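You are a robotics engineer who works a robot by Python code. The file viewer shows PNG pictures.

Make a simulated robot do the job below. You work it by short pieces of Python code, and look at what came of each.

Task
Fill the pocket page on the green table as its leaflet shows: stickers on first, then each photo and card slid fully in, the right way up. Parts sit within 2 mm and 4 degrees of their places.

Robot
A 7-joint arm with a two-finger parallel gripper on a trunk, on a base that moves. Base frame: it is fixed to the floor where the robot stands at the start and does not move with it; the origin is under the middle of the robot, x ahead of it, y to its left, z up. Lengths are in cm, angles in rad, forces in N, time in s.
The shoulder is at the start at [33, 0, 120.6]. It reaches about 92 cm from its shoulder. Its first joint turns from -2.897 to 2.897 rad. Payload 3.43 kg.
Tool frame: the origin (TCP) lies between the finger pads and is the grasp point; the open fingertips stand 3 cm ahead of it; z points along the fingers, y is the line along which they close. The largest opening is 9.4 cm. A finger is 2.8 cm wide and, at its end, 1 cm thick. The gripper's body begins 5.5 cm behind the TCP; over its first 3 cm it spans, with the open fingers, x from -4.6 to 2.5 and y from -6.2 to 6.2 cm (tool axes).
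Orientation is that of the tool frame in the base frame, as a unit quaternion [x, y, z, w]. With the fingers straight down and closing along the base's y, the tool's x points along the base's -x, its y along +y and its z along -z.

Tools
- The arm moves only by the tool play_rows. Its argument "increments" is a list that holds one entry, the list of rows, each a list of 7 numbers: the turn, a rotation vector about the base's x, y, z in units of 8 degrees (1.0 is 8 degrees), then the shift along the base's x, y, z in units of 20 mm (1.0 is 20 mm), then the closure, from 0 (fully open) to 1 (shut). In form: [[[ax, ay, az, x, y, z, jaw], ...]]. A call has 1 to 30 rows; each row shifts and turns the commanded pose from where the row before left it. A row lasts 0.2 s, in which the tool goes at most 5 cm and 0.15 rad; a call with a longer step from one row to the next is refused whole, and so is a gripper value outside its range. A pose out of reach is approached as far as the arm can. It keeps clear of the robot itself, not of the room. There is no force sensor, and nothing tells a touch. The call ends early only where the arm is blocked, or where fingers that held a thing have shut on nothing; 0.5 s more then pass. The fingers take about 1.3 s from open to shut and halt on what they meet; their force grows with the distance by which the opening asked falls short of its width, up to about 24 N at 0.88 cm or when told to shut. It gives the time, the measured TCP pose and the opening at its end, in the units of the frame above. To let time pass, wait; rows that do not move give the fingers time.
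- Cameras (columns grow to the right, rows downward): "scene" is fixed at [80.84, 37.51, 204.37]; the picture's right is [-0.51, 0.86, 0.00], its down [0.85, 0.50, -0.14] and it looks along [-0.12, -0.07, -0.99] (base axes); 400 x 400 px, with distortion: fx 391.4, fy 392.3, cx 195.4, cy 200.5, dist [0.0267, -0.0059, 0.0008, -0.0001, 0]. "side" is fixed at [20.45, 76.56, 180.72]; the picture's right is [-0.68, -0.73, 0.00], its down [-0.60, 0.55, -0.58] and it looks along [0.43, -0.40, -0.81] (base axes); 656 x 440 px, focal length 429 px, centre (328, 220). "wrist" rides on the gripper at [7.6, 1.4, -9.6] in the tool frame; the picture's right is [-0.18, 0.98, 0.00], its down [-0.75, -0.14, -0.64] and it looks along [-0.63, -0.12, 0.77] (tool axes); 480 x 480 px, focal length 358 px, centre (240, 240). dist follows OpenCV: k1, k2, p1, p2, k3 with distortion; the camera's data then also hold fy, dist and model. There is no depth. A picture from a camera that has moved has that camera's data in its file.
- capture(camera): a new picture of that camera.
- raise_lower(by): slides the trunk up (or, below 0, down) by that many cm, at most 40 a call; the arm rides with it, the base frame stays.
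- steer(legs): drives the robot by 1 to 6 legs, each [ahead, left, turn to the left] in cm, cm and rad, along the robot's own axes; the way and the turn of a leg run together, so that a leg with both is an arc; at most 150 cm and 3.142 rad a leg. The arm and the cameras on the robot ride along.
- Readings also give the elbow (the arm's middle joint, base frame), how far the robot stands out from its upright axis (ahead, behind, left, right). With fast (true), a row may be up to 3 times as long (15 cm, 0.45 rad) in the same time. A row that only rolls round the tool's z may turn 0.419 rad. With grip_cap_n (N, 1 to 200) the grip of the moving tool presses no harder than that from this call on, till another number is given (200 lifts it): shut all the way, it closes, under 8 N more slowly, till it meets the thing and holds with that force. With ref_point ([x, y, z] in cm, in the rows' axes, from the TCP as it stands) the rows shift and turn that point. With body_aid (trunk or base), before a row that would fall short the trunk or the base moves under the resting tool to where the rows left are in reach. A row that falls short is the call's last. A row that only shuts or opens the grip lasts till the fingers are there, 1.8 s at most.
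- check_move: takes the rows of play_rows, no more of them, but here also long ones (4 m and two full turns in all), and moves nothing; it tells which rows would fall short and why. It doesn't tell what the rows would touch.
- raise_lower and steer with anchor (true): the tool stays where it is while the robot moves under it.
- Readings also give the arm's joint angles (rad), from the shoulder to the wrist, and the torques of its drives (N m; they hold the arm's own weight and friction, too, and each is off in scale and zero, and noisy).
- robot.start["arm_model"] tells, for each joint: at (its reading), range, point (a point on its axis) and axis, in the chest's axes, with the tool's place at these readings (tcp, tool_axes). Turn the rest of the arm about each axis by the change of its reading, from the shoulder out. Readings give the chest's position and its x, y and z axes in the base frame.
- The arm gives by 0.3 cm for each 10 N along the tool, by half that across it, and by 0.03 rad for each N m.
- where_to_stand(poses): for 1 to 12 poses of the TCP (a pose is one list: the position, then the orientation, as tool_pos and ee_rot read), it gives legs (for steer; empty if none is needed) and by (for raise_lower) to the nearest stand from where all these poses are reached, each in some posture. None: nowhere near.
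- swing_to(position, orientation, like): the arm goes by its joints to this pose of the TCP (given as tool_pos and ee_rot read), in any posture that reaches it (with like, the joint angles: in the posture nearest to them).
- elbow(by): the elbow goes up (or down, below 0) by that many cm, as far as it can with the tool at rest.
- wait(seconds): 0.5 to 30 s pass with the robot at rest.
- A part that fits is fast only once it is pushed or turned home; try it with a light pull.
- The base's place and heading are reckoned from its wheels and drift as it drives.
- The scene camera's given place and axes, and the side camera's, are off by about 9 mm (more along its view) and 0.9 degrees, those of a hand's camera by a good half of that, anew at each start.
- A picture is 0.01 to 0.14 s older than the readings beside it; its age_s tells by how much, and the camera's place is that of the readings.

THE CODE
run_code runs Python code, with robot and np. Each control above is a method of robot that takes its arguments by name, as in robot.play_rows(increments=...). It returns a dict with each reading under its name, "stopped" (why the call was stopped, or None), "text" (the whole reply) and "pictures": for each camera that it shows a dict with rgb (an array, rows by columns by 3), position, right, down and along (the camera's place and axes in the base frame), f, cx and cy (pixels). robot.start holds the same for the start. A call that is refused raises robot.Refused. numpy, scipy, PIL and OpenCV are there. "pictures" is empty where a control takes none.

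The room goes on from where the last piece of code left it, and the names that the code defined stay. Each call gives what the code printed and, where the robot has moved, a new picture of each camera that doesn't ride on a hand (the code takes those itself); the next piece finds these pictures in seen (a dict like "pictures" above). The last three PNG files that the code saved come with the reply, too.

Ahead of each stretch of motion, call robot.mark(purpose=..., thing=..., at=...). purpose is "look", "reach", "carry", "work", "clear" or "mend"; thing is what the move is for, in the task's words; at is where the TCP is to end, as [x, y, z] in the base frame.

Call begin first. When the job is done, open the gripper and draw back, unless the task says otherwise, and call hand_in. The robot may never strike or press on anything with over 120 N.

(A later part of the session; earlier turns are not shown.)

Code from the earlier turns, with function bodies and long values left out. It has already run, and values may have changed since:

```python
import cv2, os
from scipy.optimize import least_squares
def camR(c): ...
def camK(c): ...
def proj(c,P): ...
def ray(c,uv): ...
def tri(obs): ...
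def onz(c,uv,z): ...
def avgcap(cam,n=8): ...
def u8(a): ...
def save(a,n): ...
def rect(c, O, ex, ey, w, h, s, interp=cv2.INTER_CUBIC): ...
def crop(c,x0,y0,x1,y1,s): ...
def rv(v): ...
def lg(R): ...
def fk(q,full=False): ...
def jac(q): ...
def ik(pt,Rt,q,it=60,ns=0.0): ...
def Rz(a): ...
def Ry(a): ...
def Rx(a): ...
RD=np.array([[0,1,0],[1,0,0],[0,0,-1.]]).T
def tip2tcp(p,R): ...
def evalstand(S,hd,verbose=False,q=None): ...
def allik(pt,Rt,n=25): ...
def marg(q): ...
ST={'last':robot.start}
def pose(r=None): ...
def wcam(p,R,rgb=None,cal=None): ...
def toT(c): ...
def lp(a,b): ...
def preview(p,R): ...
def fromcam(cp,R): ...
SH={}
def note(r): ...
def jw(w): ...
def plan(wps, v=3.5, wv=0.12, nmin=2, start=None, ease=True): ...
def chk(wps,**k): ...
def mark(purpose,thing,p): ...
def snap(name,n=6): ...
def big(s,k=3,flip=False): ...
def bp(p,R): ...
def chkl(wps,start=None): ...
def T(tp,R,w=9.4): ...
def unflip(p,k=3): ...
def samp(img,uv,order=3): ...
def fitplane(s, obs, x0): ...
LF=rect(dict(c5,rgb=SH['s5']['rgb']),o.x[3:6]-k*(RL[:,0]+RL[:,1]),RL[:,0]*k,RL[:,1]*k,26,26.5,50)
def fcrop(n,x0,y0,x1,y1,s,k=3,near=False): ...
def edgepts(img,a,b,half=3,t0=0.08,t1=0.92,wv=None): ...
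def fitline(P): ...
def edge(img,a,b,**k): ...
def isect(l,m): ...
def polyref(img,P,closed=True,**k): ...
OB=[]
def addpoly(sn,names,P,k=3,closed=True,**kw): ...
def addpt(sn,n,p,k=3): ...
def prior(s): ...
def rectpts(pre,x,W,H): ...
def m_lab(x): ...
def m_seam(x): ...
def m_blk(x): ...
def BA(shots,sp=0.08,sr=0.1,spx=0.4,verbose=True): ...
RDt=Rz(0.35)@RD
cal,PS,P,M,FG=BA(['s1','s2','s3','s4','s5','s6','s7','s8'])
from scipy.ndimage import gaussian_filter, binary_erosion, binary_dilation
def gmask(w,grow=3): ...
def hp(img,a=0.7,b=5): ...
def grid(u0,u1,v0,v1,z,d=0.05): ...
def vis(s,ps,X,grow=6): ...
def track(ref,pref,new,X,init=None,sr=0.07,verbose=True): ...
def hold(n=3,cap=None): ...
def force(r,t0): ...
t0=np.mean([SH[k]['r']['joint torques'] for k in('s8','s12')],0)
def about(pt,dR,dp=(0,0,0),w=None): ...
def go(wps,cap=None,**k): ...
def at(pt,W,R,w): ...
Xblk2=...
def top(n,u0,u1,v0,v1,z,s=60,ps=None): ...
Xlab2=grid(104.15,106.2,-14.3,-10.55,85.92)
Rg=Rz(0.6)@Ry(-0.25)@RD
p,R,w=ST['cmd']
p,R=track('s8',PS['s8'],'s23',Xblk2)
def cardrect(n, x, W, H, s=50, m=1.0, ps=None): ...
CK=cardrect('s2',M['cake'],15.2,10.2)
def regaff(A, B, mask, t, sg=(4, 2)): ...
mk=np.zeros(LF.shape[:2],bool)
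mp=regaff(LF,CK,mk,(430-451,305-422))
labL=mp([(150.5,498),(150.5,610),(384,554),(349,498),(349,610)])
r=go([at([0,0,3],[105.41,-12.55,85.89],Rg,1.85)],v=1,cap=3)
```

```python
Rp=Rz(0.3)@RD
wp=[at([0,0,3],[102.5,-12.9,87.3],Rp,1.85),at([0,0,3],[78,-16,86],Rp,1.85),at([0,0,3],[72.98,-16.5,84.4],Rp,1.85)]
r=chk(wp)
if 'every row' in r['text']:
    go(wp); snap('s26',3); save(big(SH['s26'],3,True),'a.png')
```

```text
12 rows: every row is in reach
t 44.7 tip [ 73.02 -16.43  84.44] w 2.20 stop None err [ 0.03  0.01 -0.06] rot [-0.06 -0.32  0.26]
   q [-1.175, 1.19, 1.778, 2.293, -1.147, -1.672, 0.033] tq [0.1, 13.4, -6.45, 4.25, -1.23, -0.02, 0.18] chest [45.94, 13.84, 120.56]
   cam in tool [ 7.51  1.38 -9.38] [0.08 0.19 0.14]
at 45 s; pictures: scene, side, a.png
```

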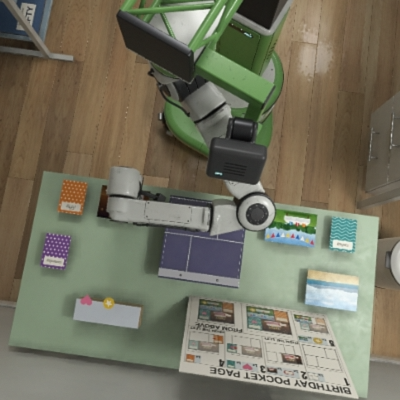

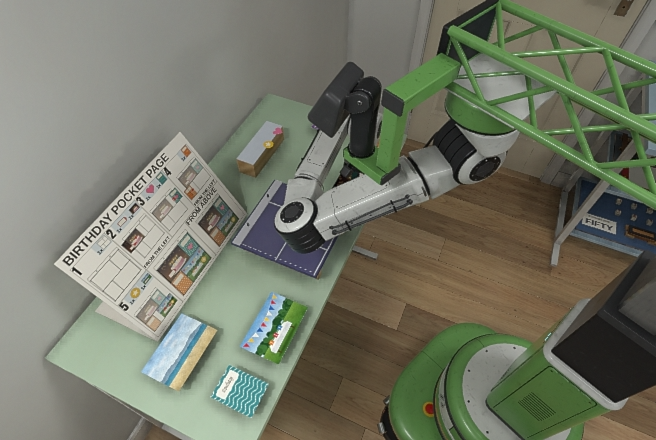

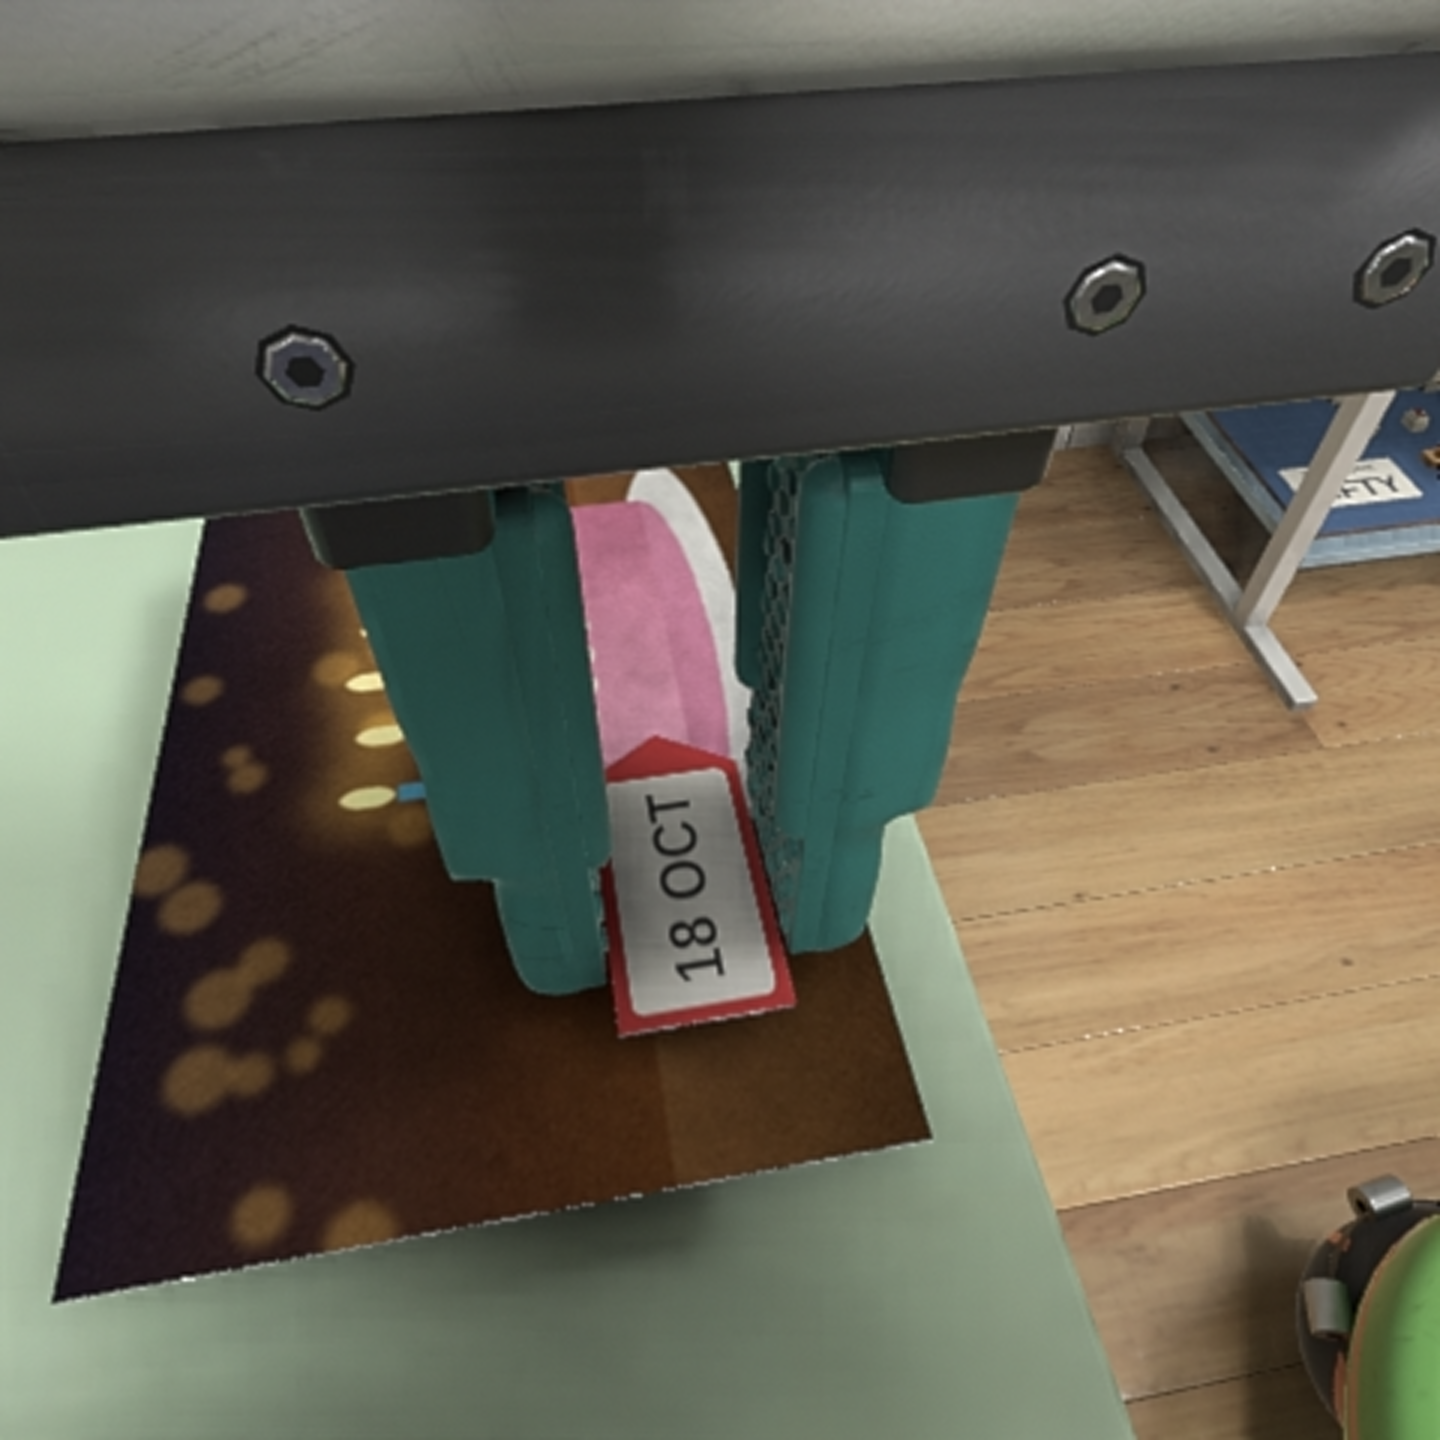

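```python
def polymask(Ptool,grow=5):
    m=np.zeros((480,480),np.uint8); cv2.fillConvexPoly(m,cv2.convexHull(proj(wcam(np.zeros(3),np.eye(3)),Ptool).astype(np.int32)),1); return binary_dilation(m,iterations=grow)
def inhand(ref,pref,new,X,c0,R0,init):
    # pose of a part (c0,R0 at the time of ref) in the tool frame of shot new
    s=SH[new]; keep=(s.pop('prior',None),s.pop('mask',None),PS.get(new)); s['prior']=init
    p,R=track(ref,pref,new,X,sr=0.3,verbose=False); del s['prior']; PS.pop(new)
    if keep[1] is not None: s['mask']=keep[1]
    if keep[2] is not None: PS[new]=keep[2]
    return R.T@(c0-p),R.T@R0
lab0=M['lab'][:3].copy(); Rl0=Rz(M['lab'][3]); ini=(tip2tcp([105.19,-12.58,85.97],RD),Rz(0.39)@RD)
for k in('s24','s25','s26'):
    ch,Rh=inhand('s8',PS['s8'],k,Xlab2,lab0,Rl0,ini); print(k,ch.round(3),np.degrees(lg(RD@Rh)).round(2))
LM=polymask([[a,b,3.05] for a in(-2.5,2.15) for b in(-1.2,1.2)])
SH['s26']['mask']=LM
ck=M['cake'].copy(); Xck=grid(ck[0]-4.8,ck[0]+4.8,ck[1]-7.35,ck[1]+7.35,ck[2],0.07)
p,R=track('s2',PS['s2'],'s26',Xck)
tgt=ck[:3]+Rz(ck[3])@[-2.55,3.62,0.05]
print('label',(p+R@ch).round(3),np.degrees(lg(R@Rh)).round(2),'target',tgt.round(3),ck[3])
Q=polyref(SH['s26']['rgb'],[unflip(q) for q in[(204,520),(52,1303),(934,1137),(870,930)]],False); print(onz(wcam(p,R),Q,ck[2]).round(2),P['cakeFL'].round(2),P['cakeNL'].round(2))
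print('purple',onz(wcam(*PS['s1']),[unflip(q,2) for q in[(205,497),(298,459),(354,548),(256,597)]],83.45).round(1),'block',onz(wcam(*PS['s1']),[unflip(q,2) for q in[(283,591),(327,570)]],80).round(1),onz(wcam(*PS['s6']),[unflip((908,475),2)],80).round(1))
```

```text
s24 [-0.246  0.005  3.032] [0.33 0.06 0.15]
s25 [-0.255  0.003  3.053] [0.55 0.09 0.15]
s26 [-0.282 -0.     3.086] [0.4  0.34 0.14]
   track s26 tip [ 72.959 -16.387  84.342] vs cmd [-0.011  0.053 -0.158] [-0.14  0.03  0.33] rms 5.0 n 11292
label [ 72.962 -16.67   84.257] [0.26 0.38 0.77] target [ 72.977 -16.681  83.567] 0.284909961483075
[[ 80.57 -12.67  83.52]
 [ 70.45 -12.73  83.52]] [ 80.56 -12.67  83.52] [ 70.46 -12.72  83.52]
purple [[ 97.9 -34.6  83.4]
 [ 97.7 -42.1  83.4]
 [ 87.6 -42.   83.4]
 [ 87.6 -34.5  83.4]] block [[ 89.3 -36.5  80. ]
 [ 89.2 -40.   80. ]] [[ 89.  -36.6  80. ]]
at 45 s; pictures: none, as the robot has not moved
```

```python
def tipof(ps): return ps[0]+3*ps[1][:,2]
def corr(ps,tip,R,w,pt=(0,0,3)):
    # command that brings the measured pose ps to (tip,R)
    pc,Rc,_=ST['cmd']; pt=np.array(pt,float); Rn=R@ps[1].T@Rc
    return (pc+Rc@pt+(np.array(tip)-(ps[0]+ps[1]@pt))-Rn@pt,Rn,w)
ch=np.array([-0.26,0.003,3.05]); Rp=Rz(0.2)@RD
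tf=np.array(ST['last']['joint torques'])
go([corr(PS['s26'],tgt,Rp,1.85,ch)],v=0.4); snap('s27',3); SH['s27']['mask']=LM; print(force(ST['last'],tf))
p,R=track('s26',PS['s26'],'s27',Xck); print('label',(p+R@ch).round(3),np.degrees(lg(R@RD.T)).round(2),'target',tgt.round(3))
```

```text
t 45.6 tip [ 72.95 -16.36  83.56] w 2.20 stop None err [-0.04  0.12 -0.21] rot [-0.17 -0.13  0.21]
   q [-1.178, 1.185, 1.794, 2.285, -1.134, -1.66, 0.047] tq [-0.45, 13.73, -5.92, 4.17, -1.09, 0.1, 0.17] chest [45.94, 13.84, 120.56]
   cam in tool [ 7.49  1.55 -9.61] [-0.   -0.1   0.27]
(array([-0.1,  0.2,  1.8]), array([-1.9,  1.5,  0.7,  0.8, -0. ,  1. , -0.2]))
   track s27 tip [ 72.972 -16.417  83.734] vs cmd [-0.013  0.057 -0.041] [-0.29  0.05  0.31] rms 1.3 n 10299
label [ 72.975 -16.678  83.685] [-0.15  0.02  0.18] target [ 72.977 -16.681  83.567]
at 46 s; pictures: scene, side
```

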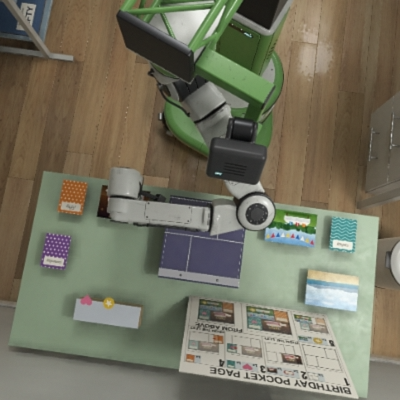

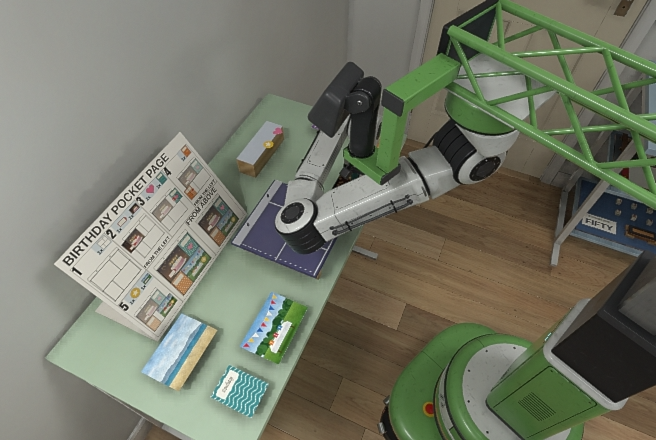

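```python
def shift(d,w=None): p,R,w0=ST['cmd']; return (p+np.array(d,float),R,w0 if w is None else w)
go([shift([0,0,-0.11])],nmin=1); snap('s28',3); SH['s28']['mask']=LM; print(force(ST['last'],tf))
p,R=track('s26',PS['s26'],'s28',Xck); print('label',(p+R@ch).round(3),np.degrees(lg(R@RD.T)).round(2),'target',tgt.round(3))
```

```text
t 46.1 tip [ 73.04 -16.45  83.58] w 2.20 stop None err [ 0.05  0.03 -0.08] rot [-0.17 -0.13  0.21]
   q [-1.178, 1.185, 1.796, 2.281, -1.131, -1.658, 0.049] tq [-0.3, 13.71, -5.86, 4.24, -1.08, 0.09, 0.19] chest [45.94, 13.84, 120.56]
   cam in tool [ 7.48  1.42 -9.62] [-0.   -0.04  0.16]
(array([-0.1,  0.2,  2. ]), array([-1.5,  1.5,  0.7,  1.1,  0.1,  0.9,  0.2]))
   track s28 tip [ 72.986 -16.415  83.598] vs cmd [ 0.002  0.059 -0.067] [-0.23 -0.05  0.28] rms 1.2 n 10219
label [ 72.99  -16.675  83.549] [-0.09 -0.08  0.15] target [ 72.977 -16.681  83.567]
at 46 s; pictures: scene, side
```

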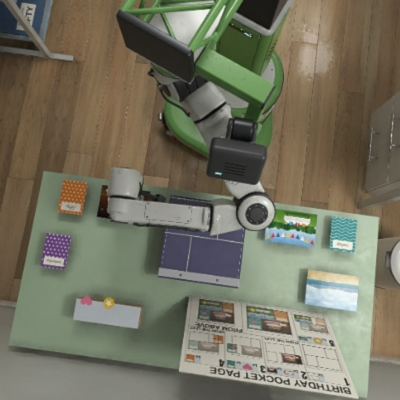

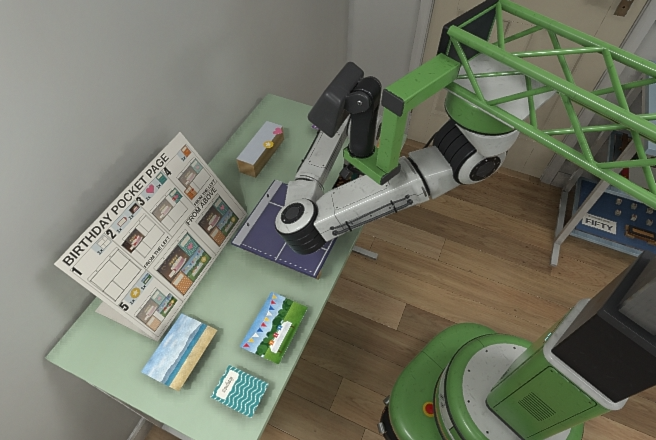

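```python
tf=np.array(ST['last']['joint torques'])
go([shift([0,0,-0.04],2.7)],nmin=1); snap('s29',3); SH['s29']['mask']=LM; print(force(ST['last'],tf))
p,R=track('s26',PS['s26'],'s29',Xck); c2,R2_=inhand('s8',PS['s8'],'s29',Xlab2,lab0,Rl0,ini); print(c2.round(3),'label',(p+R@c2).round(3),np.degrees(lg(R@R2_)).round(2),'target',tgt.round(3))
save(fcrop('s29',420,660,960,1200,5),'a.png')
```

```text
t 46.9 tip [ 72.97 -16.42  83.5 ] w 2.70 stop None err [-0.02  0.06 -0.12] rot [-0.17 -0.13  0.21]
   q [-1.178, 1.183, 1.798, 2.283, -1.129, -1.66, 0.047] tq [0.05, 13.68, -5.94, 3.66, -1.18, 0.09, 0.14] chest [45.94, 13.84, 120.56]
   cam in tool [ 7.48  1.38 -9.72] [-0.03 -0.12  0.18]
(array([ 0.1,  0.1, -0. ]), array([ 1.1,  0. , -0.5, -2.4, -1. , -0.2, -1. ]))
   track s29 tip [ 72.981 -16.423  83.577] vs cmd [-0.003  0.051 -0.048] [-0.17 -0.03  0.15] rms 1.3 n 9607
[-0.271 -0.01   3.028] label [ 72.972 -16.694  83.549] [-0.2  -0.06  0.33] target [ 72.977 -16.681  83.567]
at 47 s; pictures: scene, side, a.png
```

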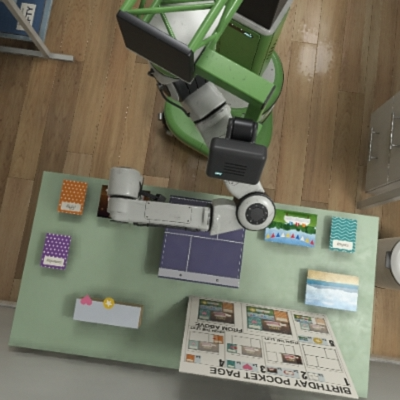

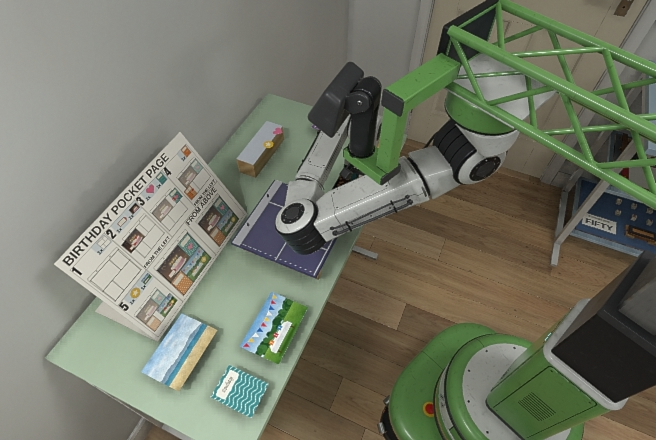

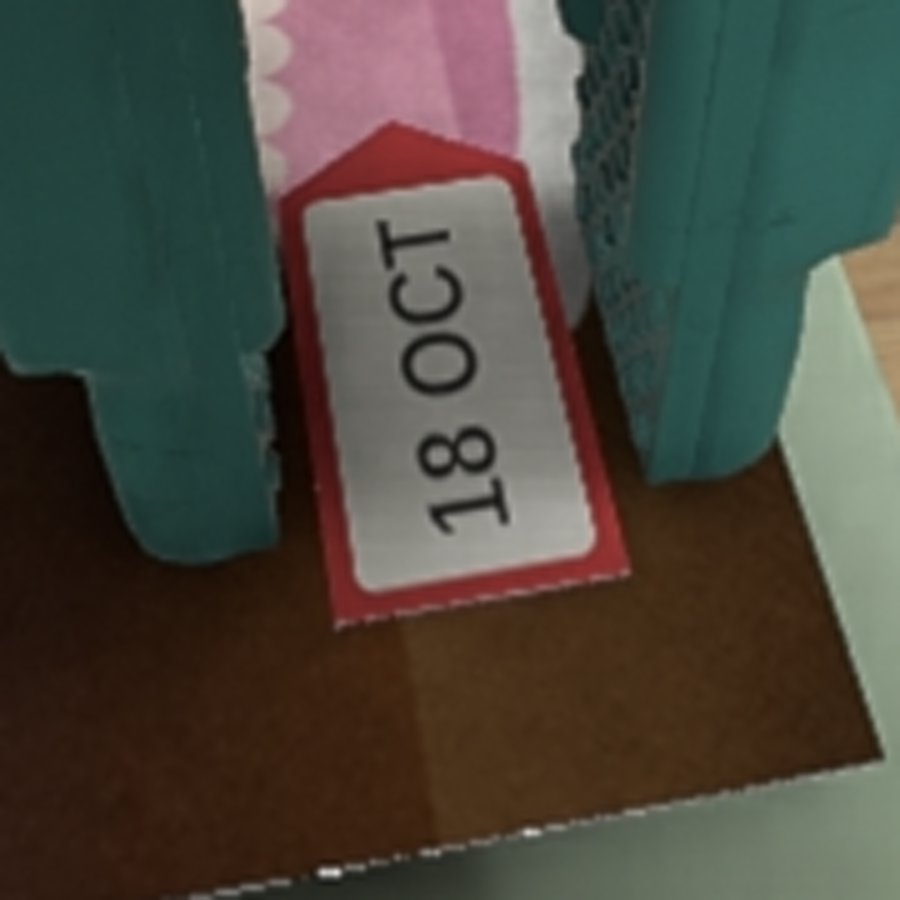

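```python
mark('work','label sticker',tip2tcp([73.15,-16.85,83.6],RDt))
b=tipof(ST['cmd']); Rc_=ST['cmd'][1]
def rel(d,w): return T(b+np.array(d,float),Rc_,w)
go([rel([0,0,0.5],2.7),rel([0.17,-0.43,0.5],0)],v=0.6,cap=10)
tf=np.array(ST['last']['joint torques'])
go([rel([0.17,-0.43,-0.2],0)],v=0.5); snap('s30',3); SH['s30']['mask']=polymask([[a,b_,3.05] for a in(-2.3,2.6) for b_ in(-1.4,1.2)]); print(force(ST['last'],tf))
p,R=track('s26',PS['s26'],'s30',Xck,sr=1)
save(big(SH['s30'],2,True),'a.png')
```

```text
t 48.6 tip [ 73.12 -16.96  84.01] w 0.00 stop None err [-0.04 -0.05 -0.11] rot [-0.17 -0.13  0.12]
   q [-1.157, 1.185, 1.778, 2.278, -1.143, -1.67, 0.04] tq [-0.53, 13.24, -5.94, 3.9, -1.08, 0.14, 0.17] chest [45.94, 13.84, 120.56]
t 49.4 tip [ 73.17 -16.98  83.51] w 0.00 stop None err [ 0.01 -0.07  0.09] rot [-0.17 -0.13  0.12]
   q [-1.161, 1.18, 1.789, 2.271, -1.133, -1.662, 0.045] tq [-0.14, 12.8, -4.35, 3.42, -0.66, 0.15, 0.15] chest [45.93, 13.84, 120.58]
   cam in tool [ 7.61  1.3  -9.7 ] [0.07 0.08 0.08]
(array([0.1, 0.1, 6.2]), array([ 1.1,  0.7,  0.3,  1.3,  0.6, -0.2, -0.4]))
   track s30 tip [ 73.205 -16.911  83.559] vs cmd [ 0.05  -0.007  0.134] [-0.09 -0.16  0.05] rms 1.7 n 8143
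at 49 s; pictures: scene, side, a.png
```

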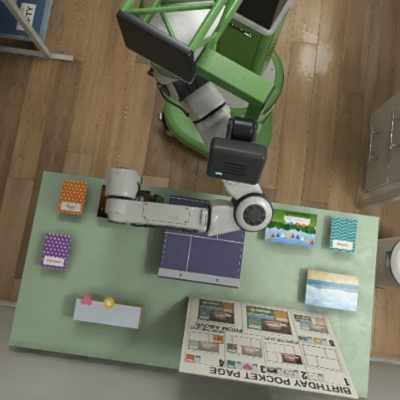

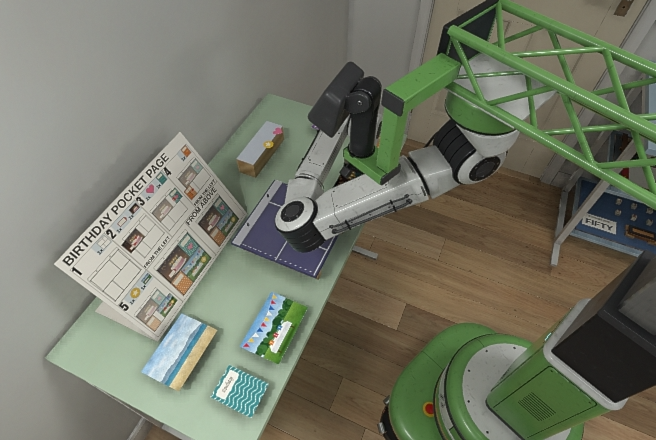

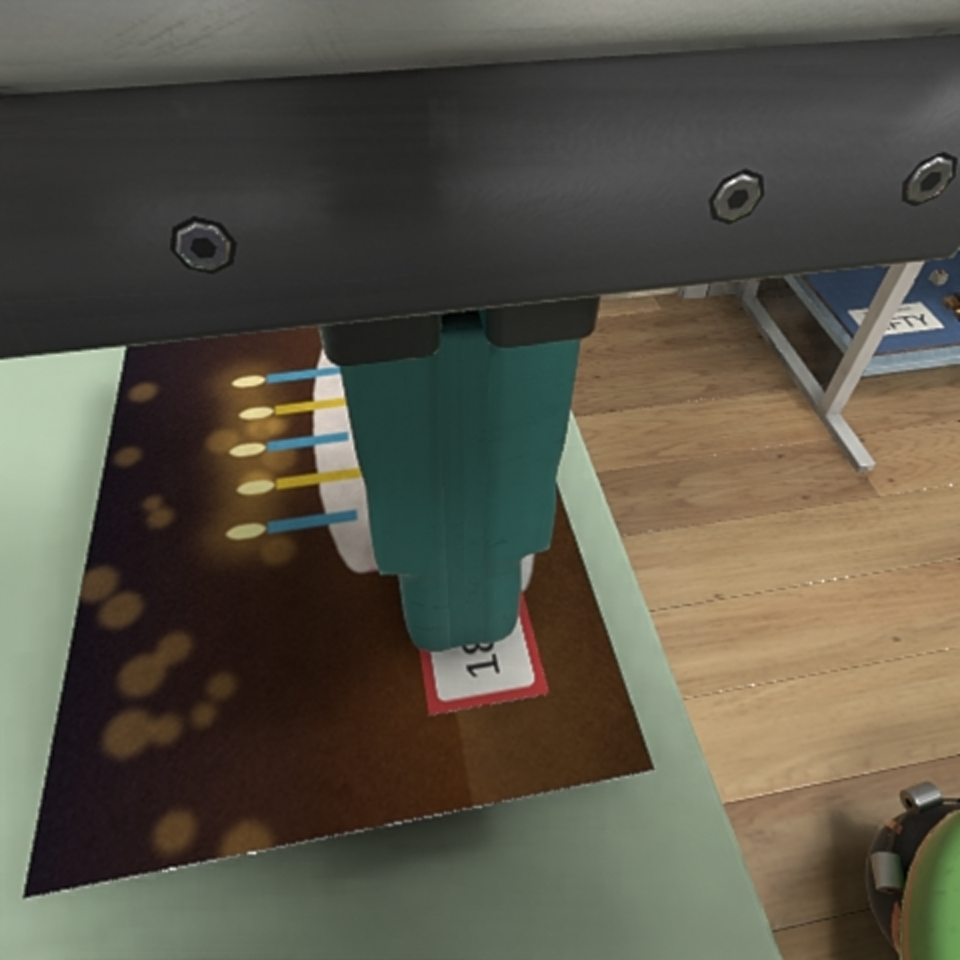

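```python
go([rel([0.17,-0.43,-0.6],0)],nmin=3); print(force(ST['last'],tf))
go([rel([0.17,-0.43,0.4],0),rel([0,-0.2,0.4],2.8)],v=0.6,cap=10)
tf=np.array(ST['last']['joint torques'])
go([rel([0,-0.2,-0.1],2.8)],v=0.5); snap('s31',3); LM2=polymask([[a,b_,3.05] for a in(-2.5,2.4) for b_ in(-1.2,1.2)]); SH['s31']['mask']=LM2; print(force(ST['last'],tf))
p,R=track('s26',PS['s26'],'s31',Xck); ini2=(ini[0]-[0,0.2,0],ini[1]); c2,R2_=inhand('s8',PS['s8'],'s31',Xlab2,lab0,Rl0,ini2); print(c2.round(3),'label',(p+R@c2).round(3),np.degrees(lg(R@R2_)).round(2),'target',tgt.round(3))
```

```text
t 50.2 tip [ 73.17 -16.98  83.51] w 0.00 stop None err [ 0.01 -0.07  0.49] rot [-0.17 -0.13  0.12]
   q [-1.161, 1.178, 1.791, 2.271, -1.131, -1.662, 0.045] tq [-0.41, 11.44, -1.61, 2.01, 0.11, 0.26, 0.14] chest [45.9, 13.84, 120.6]
(array([ 0. ,  0.5, 17.7]), array([-0.1,  0.3,  0.4,  2. ,  0.8,  0. , -0.6]))
t 51.6 tip [ 72.98 -16.72  84.05] w 2.78 stop None err [-0.01 -0.03  0.03] rot [-0.17 -0.13  0.12]
   q [-1.166, 1.183, 1.782, 2.283, -1.141, -1.67, 0.04] tq [-0.5, 14.08, -5.68, 4.02, -1.07, 0.18, 0.17] chest [45.94, 13.84, 120.56]
t 52.3 tip [ 72.94 -16.74  83.69] w 2.78 stop None err [-0.05 -0.06  0.17] rot [-0.14  0.03  0.12]
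   q [-1.169, 1.178, 1.792, 2.276, -1.131, -1.663, 0.045] tq [-0.51, 13.12, -5.53, 4.09, -0.92, 0.13, 0.2] chest [45.93, 13.84, 120.57]
   cam in tool [ 7.52  1.58 -9.47] [ 0.01 -0.02  0.03]
(array([-0.1,  0.1,  1.2]), array([-0.1, -2.4, -0.6,  1. ,  0.7, -0.8,  0.6]))
   track s31 tip [ 73.038 -16.7    83.562] vs cmd [ 0.054 -0.025  0.037] [-0.19  0.07  0.12] rms 1.5 n 9998
[-0.004 -0.06   3.086] label [ 72.978 -16.704  83.476] [-0.08  0.22  0.32] target [ 72.977 -16.681  83.567]
at 52 s; pictures: scene, side
```

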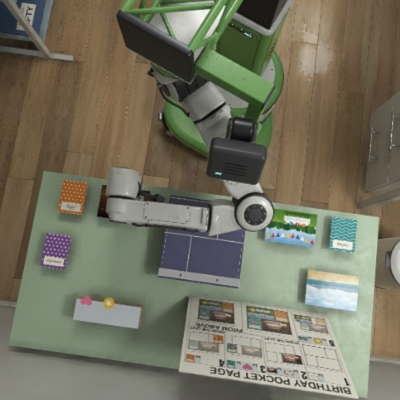

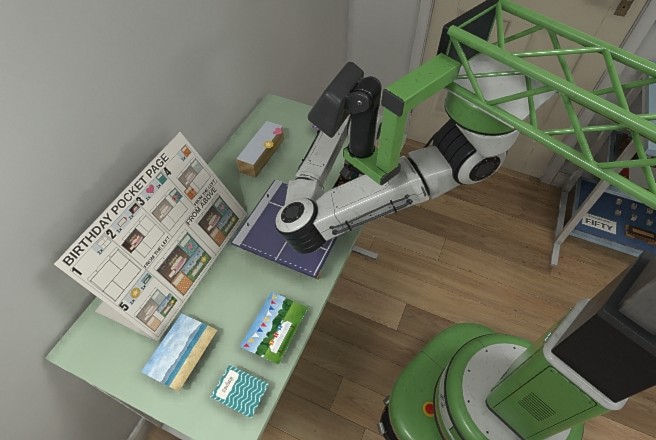

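```python
r=go([rel([-0.05,-0.2,-0.08],1.85)],nmin=1,cap=3); snap('s32',2); SH['s32']['mask']=LM2
try: go([rel([-0.05,-0.2,0.22],1.85)],nmin=2)
except RuntimeError: pass
snap('s33',2); SH['s33']['mask']=LM2; print(force(ST['last'],tf))
for k in('s32','s33'):
    p,R=track('s26',PS['s26'],k,Xck,sr=2); c2,R2_=inhand('s8',PS['s8'],k,Xlab2,lab0,Rl0,ini2); print(c2.round(3),'label',(p+R@c2).round(3),np.degrees(lg(R@R2_)).round(2))
save(np.hstack([fcrop('s32',0,480,1200,1440,2),fcrop('s33',0,480,1200,1440,2)]),'a.png')
```

```text
t 53.2 tip [ 72.99 -16.81  83.43] w 2.19 stop None err [ 0.05 -0.13 -0.11] rot [-0.07 -0.07  0.12]
   q [-1.169, 1.178, 1.794, 2.279, -1.131, -1.663, 0.044] tq [-0.37, 13.58, -5.98, 3.74, -1.04, 0.15, 0.15] chest [45.94, 13.83, 120.56]
   cam in tool [ 7.69  1.34 -9.62] [ 0.09 -0.02  0.15]
t 53.8 tip [ 72.96 -16.54  83.76] w 2.19 stop None err [ 0.02  0.14 -0.08] rot [-0.07 -0.07  0.12]
   q [-1.171, 1.182, 1.791, 2.283, -1.134, -1.667, 0.044] tq [-0.56, 13.91, -5.92, 4.39, -1.22, 0.1, 0.17] chest [45.93, 13.84, 120.56]
   cam in tool [ 7.47  1.4  -9.54] [-0.04  0.14  0.15]
(array([ 0.4, -0.2, -1.4]), array([-0.1, -0.8, -0.2,  0.4,  0.3, -0.2,  0. ]))
   track s32 tip [ 72.999 -16.705  83.554] vs cmd [ 0.064 -0.031  0.009] [-0.3   0.28  0.2 ] rms 1.4 n 10537
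[0.008 0.001 3.062] label [ 72.999 -16.697  83.491] [0.06 0.47 0.21]
   track s33 tip [ 72.999 -16.706  83.554] vs cmd [ 0.064 -0.032 -0.291] [-0.33  0.31  0.21] rms 1.3 n 10585
[0.009 0.002 3.062] label [ 73.    -16.697  83.492] [0.04 0.49 0.21]
at 54 s; pictures: scene, side, a.png
```

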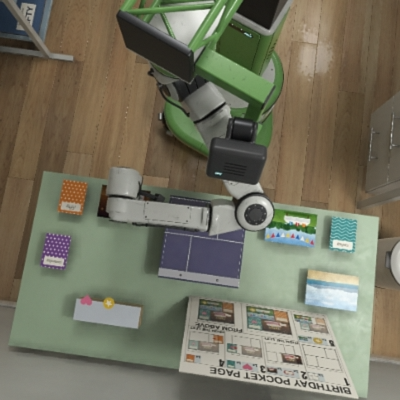

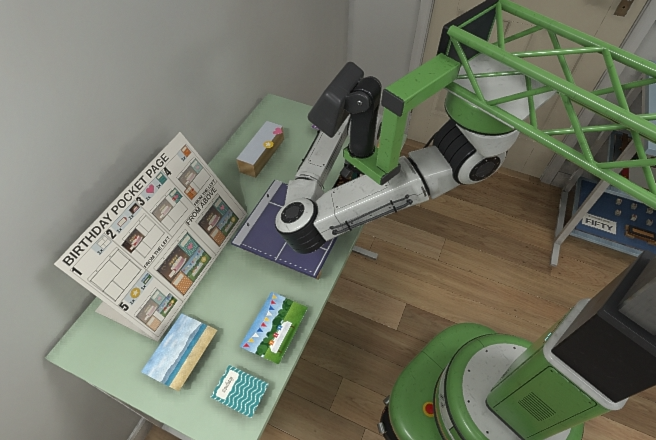

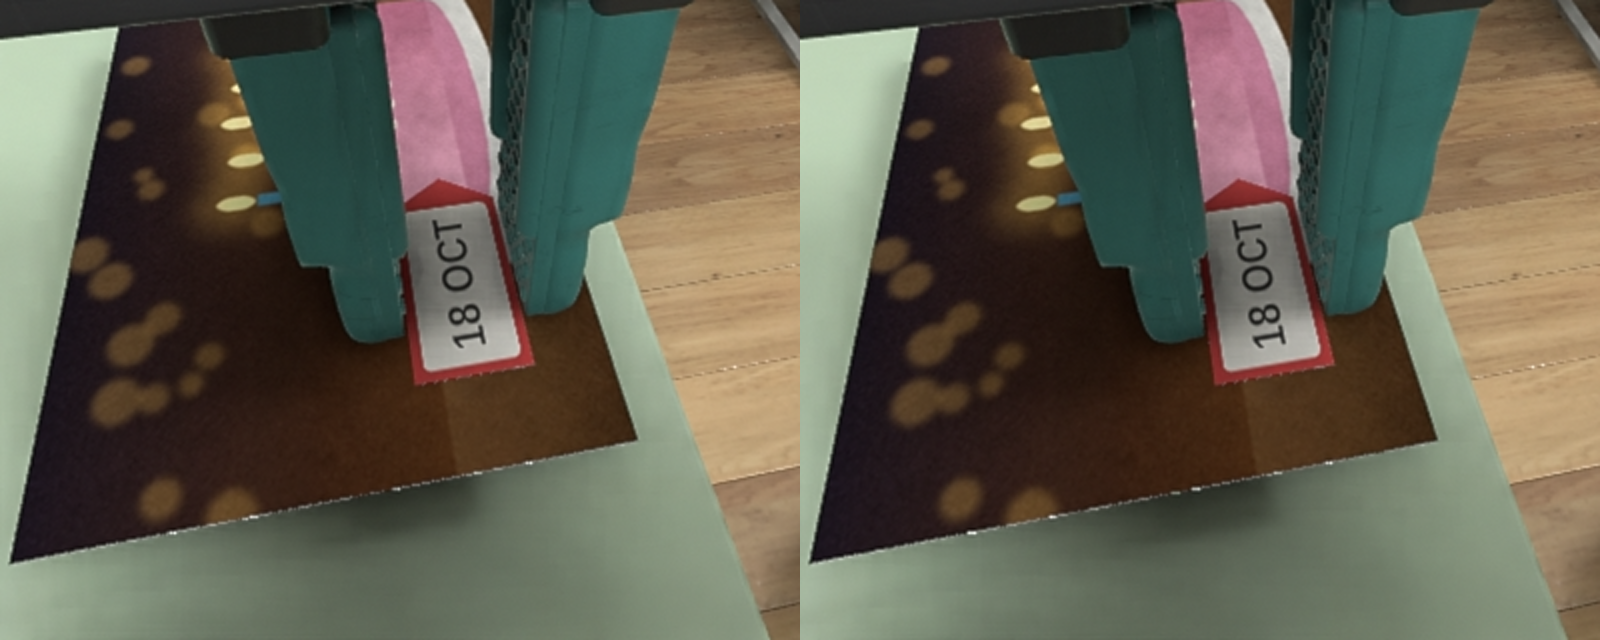

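```python
print([onz(wcam(*PS[s]),uv,85.92).round(2) for s,n,uv in OB if n=='heartT'])
mark('clear','label sticker',tip2tcp([74,-17,86],RDt))
go([rel([-0.05,-0.2,-0.02],1.85)],nmin=1); go([rel([-0.05,-0.2,-0.02],2.8)],nmin=1,cap=10)
OFF=np.array([0.03,-0.05,-0.08])
Rk=Rz(0.3)@Ry(-35)@RD; WK=3.9; HK=[0,-WK/2,2.6]   # point of the near finger's face that meets the overhang
wp=[rel([0.3,-0.3,1.8],2.8),at(HK,[95,-25,87.5],Rk,WK),at(HK,[102.6,-26.0,85.9],Rk,WK)]
mark('reach','heart sticker',wp[-1][0])
r=chk(wp)
if 'every row' in r['text']:
    go(wp); snap('s34'); save(big(SH['s34'],3,True),'a.png')
```

```text
[array([[103.62, -25.82,  85.92]]), array([[103.47, -25.81,  85.92]])]
t 54.5 tip [ 72.82 -16.75  83.58] w 2.19 stop None err [-0.12 -0.07 -0.02] rot [-0.07 -0.07  0.12]
   q [-1.171, 1.178, 1.794, 2.281, -1.129, -1.663, 0.044] tq [-0.47, 14.28, -5.99, 4.07, -1.16, 0.0, 0.16] chest [45.94, 13.84, 120.57]
t 55.2 tip [ 72.84 -16.74  83.58] w 2.83 stop None err [-0.1  -0.07 -0.02] rot [-0.07 -0.07  0.12]
   q [-1.171, 1.178, 1.794, 2.279, -1.131, -1.663, 0.044] tq [-0.21, 13.45, -5.92, 4.4, -1.05, 0.12, 0.19] chest [45.94, 13.84, 120.56]
12 rows: every row is in reach
t 58.0 tip [104.42 -25.87  86.74] w 3.90 stop None err [ 0.03  0.07 -0.03] rot [-0.12  0.01 -0.02]
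   q [-0.794, 1.318, 1.607, 1.642, -0.728, -1.375, 0.251] tq [-0.35, 20.52, -8.66, 3.12, -0.25, 0.27, 0.06] chest [45.95, 13.83, 120.54]
   cam in tool [ 7.49  1.32 -9.58] [-0.06  0.16  0.09]
at 58 s; pictures: scene, side, a.png
```

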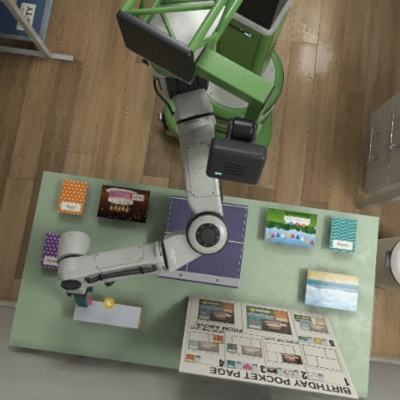

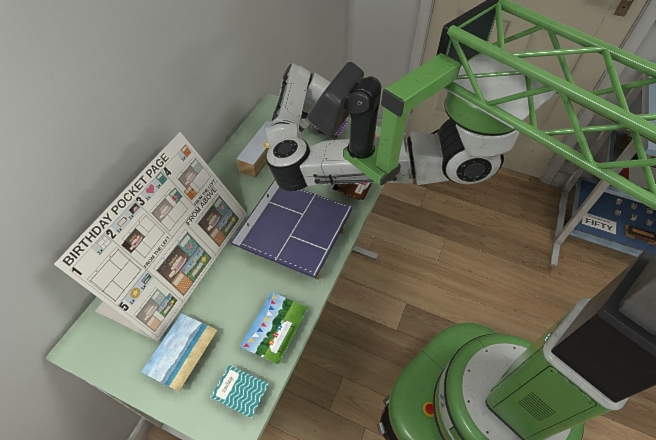

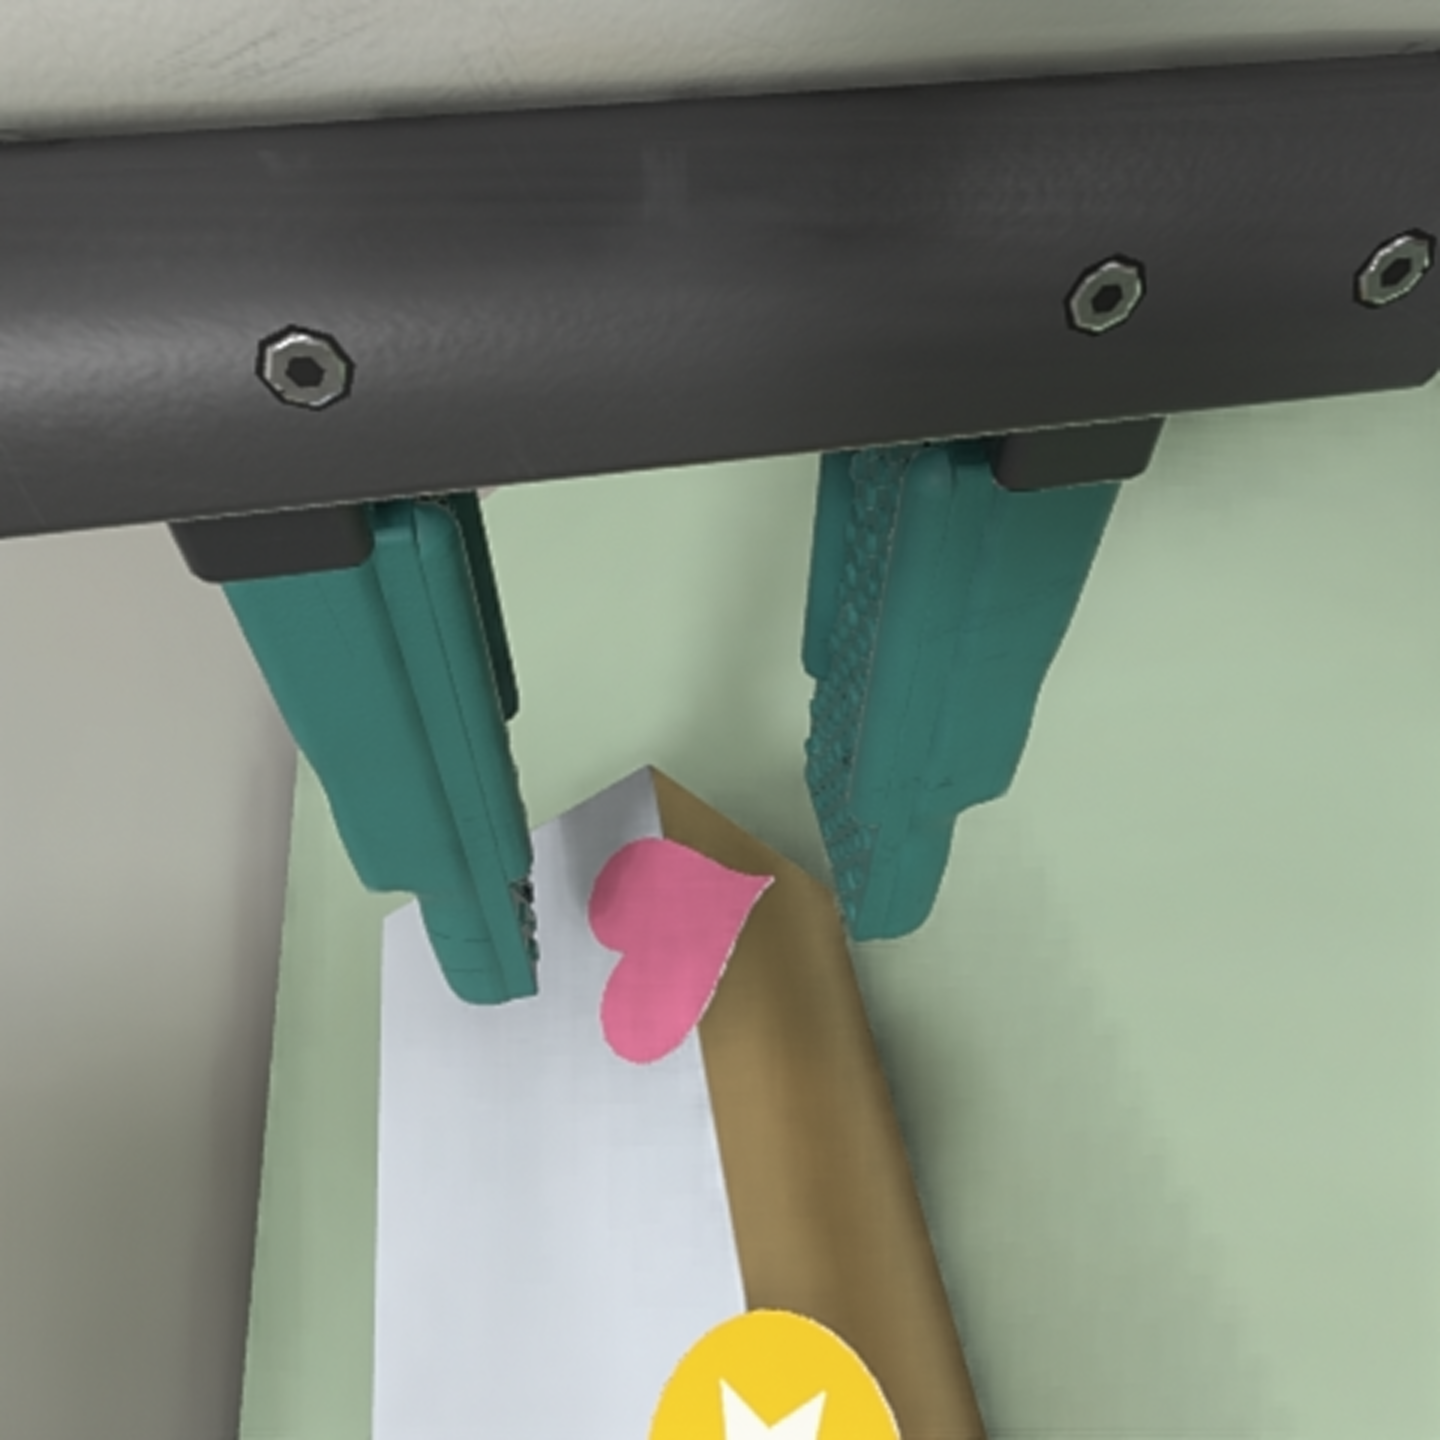

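```python
tt=np.linspace(0,2*np.pi,241)[:-1]
HX=16*np.sin(tt)**3; HY=13*np.cos(tt)-5*np.cos(2*tt)-2*np.cos(3*tt)-np.cos(4*tt); HY=HY-(HY.max()+HY.min())/2
HEART=np.c_[HY,HX]/32   # (U,V) for unit width, centred on its box
HOK=(np.abs(tt-np.pi)>0.42)&(np.minimum(tt,2*np.pi-tt)>0.42)
STAR=np.array([[(1 if i%2==0 else 0.42)*np.cos(i*np.pi/5),(1 if i%2==0 else 0.42)*np.sin(i*np.pi/5)] for i in range(10)])
def seek(img,uv,n,half):
    s=np.arange(-half,half+.01,0.1); v=samp(img,uv[:,None]+s[None,:,None]*n[:,None],1); g=np.gradient(v,axis=1)
    st=v[:,-8:].mean(1)-v[:,:8].mean(1); amp=np.linalg.norm(st,axis=1); st/=np.maximum(amp,1e-6)[:,None]
    from scipy.ndimage import gaussian_filter1d
    m=np.maximum(np.einsum('ijk,ik->ij',g,st),0); k=gaussian_filter1d(m,6,axis=1).argmax(1)
    w=m*(np.abs(s[None]-s[k][:,None])<1.6); off=(w*s).sum(1)/np.maximum(w.sum(1),1e-9)
    return uv+off[:,None]*n,amp
def fitcurve(img,fn,x0,ok=None,mask=None,halfs=(8,4,2.5,2.5),pri=None,minamp=12):
    # fn(x)-> (uv of points, uv of points a little further along the curve)
    x=np.array(x0,float)
    for h in halfs:
        a,b_=fn(x); d=b_-a; d/=np.linalg.norm(d,axis=1,keepdims=True); n=np.c_[-d[:,1],d[:,0]]
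        k=(a>h+1).all(1)&(a<np.array(img.shape[1::-1])-h-1).all(1)
        if ok is not None: k&=ok
        if mask is not None:
            for sg in(-1,0,1):
                i=np.clip((a+sg*h*n).astype(int),0,np.array(img.shape[1::-1])-1); k&=~mask[i[:,1],i[:,0]]
        e,amp=seek(img,a,n,h); k&=amp>minamp
        f=lambda x:np.r_[((fn(x)[0]-e)*n).sum(1)[k],[] if pri is None else pri(x)]
        o=least_squares(f,x,loss='soft_l1',f_scale=0.4); x=o.x
    return x,o.fun[:k.sum()].std(),k.sum()
def heartpts(x,z,W): return np.array([x[0],x[1],z])+np.c_[HEART*W,np.zeros(len(HEART))]@Rz(x[2]).T
def fitheart(n,ps,x0,z,W=None):
    c=wcam(*ps)
    def fn(x): a=proj(c,heartpts(x,z,W or x[3])); return a,np.roll(a,-1,0)
    x,e,k=fitcurve(SH[n]['rgb'],fn,x0,HOK,gmask(SH[n]['r']['gripper_width'],1)); print('   heart',x.round(3),'rms %.2f n %d'%(e,k)); return x
def segpts(segs,d=0.1):
    A=[];B=[]
    for a,b_ in segs:
        a=np.array(a,float);b_=np.array(b_,float);L=np.linalg.norm(b_-a); t=np.arange(0.15,L-0.15,d)/L
        A.append(a+t[:,None]*(b_-a)); B.append(a+(t[:,None]+0.01/L)*(b_-a))
    return np.vstack(A),np.vstack(B)
def locseg(n,segs,sp=0.1,sr=0.07,init=None,halfs=(6,3,2.5),extra=None):
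    s=SH[n]; p0,R0=init or prior(s); A,B=segpts(segs)
    def fn(x): c=wcam(p0+x[:3],rv(np.radians(x[3:]))@R0); return proj(c,A),proj(c,B)
    m=gmask(s['r']['gripper_width'],2)
    if s.get('mask') is not None: m=m|s['mask']
    x,e,k=fitcurve(s['rgb'],fn,np.zeros(6),None,m,halfs,lambda x:np.r_[x[:3]/sp,x[3:]/sr]*0.6)
    PS[n]=(p0+x[:3],rv(np.radians(x[3:]))@R0); print('   loc',n,'tip',tipof(PS[n]).round(3),'vs cmd',(tipof(PS[n])-tipof(s['cmd'])).round(3),np.degrees(lg(PS[n][1]@s['cmd'][1].T)).round(2),'rms %.2f n %d'%(e,k)); return PS[n]
def lerp(a,b_,t): return a+(b_-a)*t
BSEG=[(P['blkFL'],P['blkFR']),(P['blkFR'],P['blkNR']),(P['blkNR'],lerp(P['blkNR'],P['blkNL'],0.06)),(lerp(P['blkNR'],P['blkNL'],0.26),lerp(P['blkNR'],P['blkNL'],0.39)),(lerp(P['blkNR'],P['blkNL'],0.6),P['blkNL']),(P['blkNL'],P['blkFL'])]
ps=locseg('s34',BSEG); hx=fitheart('s34',ps,[105.1,-25.8,0.3,3.4],85.92); print(ps[0]+ps[1]@HK)
save(top('s34',102,112,-30,-18,85.9,80),'a.png')
```

```text
loc s34 tip [104.55  -26.042  86.601] vs cmd [ 0.153 -0.102 -0.17 ] [-0.16  0.03  0.04] rms 0.17 n 119
   heart [105.09  -25.816   0.354   3.456] rms 0.44 n 174
[102.72248036 -26.05539244  85.81137994]
at 58 s; pictures: a.png
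```

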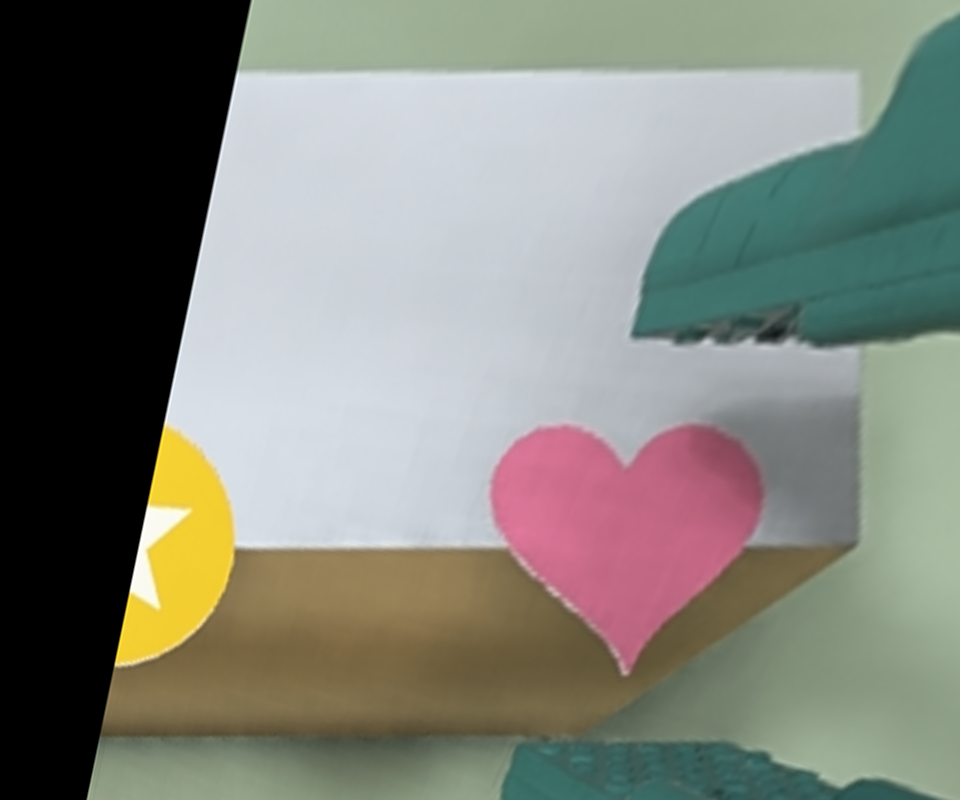

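```python
HEART=np.c_[HY/np.ptp(HY)*3.1/3.4,HX/32]
hx=fitheart('s34',PS['s34'],[105.1,-25.8,0.3,3.4],85.92)
OFF=tipof(PS['s34'])-tipof(ST['cmd']); tf=np.array(ST['last']['joint torques'])
wp=[at(HK,[103.5,-25.82,85.88],Rk,WK),at(HK,[103.88,-25.82,86.15],Rk,WK)]
mark('work','heart sticker',wp[-1][0])
go(wp,v=0.35); snap('s35',3); print(force(ST['last'],tf)); ps=locseg('s35',BSEG); print(ps[0]+ps[1]@HK)
save(np.hstack([fcrop('s34',510,720,930,1140,5),fcrop('s35',510,720,930,1140,5)]),'a.png')
```

```text
heart [105.087 -25.816   0.262   3.442] rms 0.38 n 174
t 59.4 tip [105.47 -25.61  87.  ] w 3.90 stop None err [-0.09  0.1  -0.12] rot [-0.2  -0.18  0.16]
   q [-0.792, 1.321, 1.597, 1.611, -0.737, -1.36, 0.279] tq [0.3, 21.14, -8.84, 3.1, -0.39, 0.17, 0.08] chest [45.95, 13.83, 120.54]
   cam in tool [ 7.42  1.48 -9.5 ] [0.09 0.12 0.26]
(array([ 1. , -0.2, -1.1]), array([ 1.8,  1.2,  0.2, -1.4, -0.3, -0.6,  0.4]))
   loc s35 tip [105.587 -25.833  86.919] vs cmd [ 0.033 -0.124 -0.192] [-0.16 -0.06  0.09] rms 0.11 n 123
[103.76143757 -25.84774156  86.12611055]
at 60 s; pictures: scene, side, a.png
```

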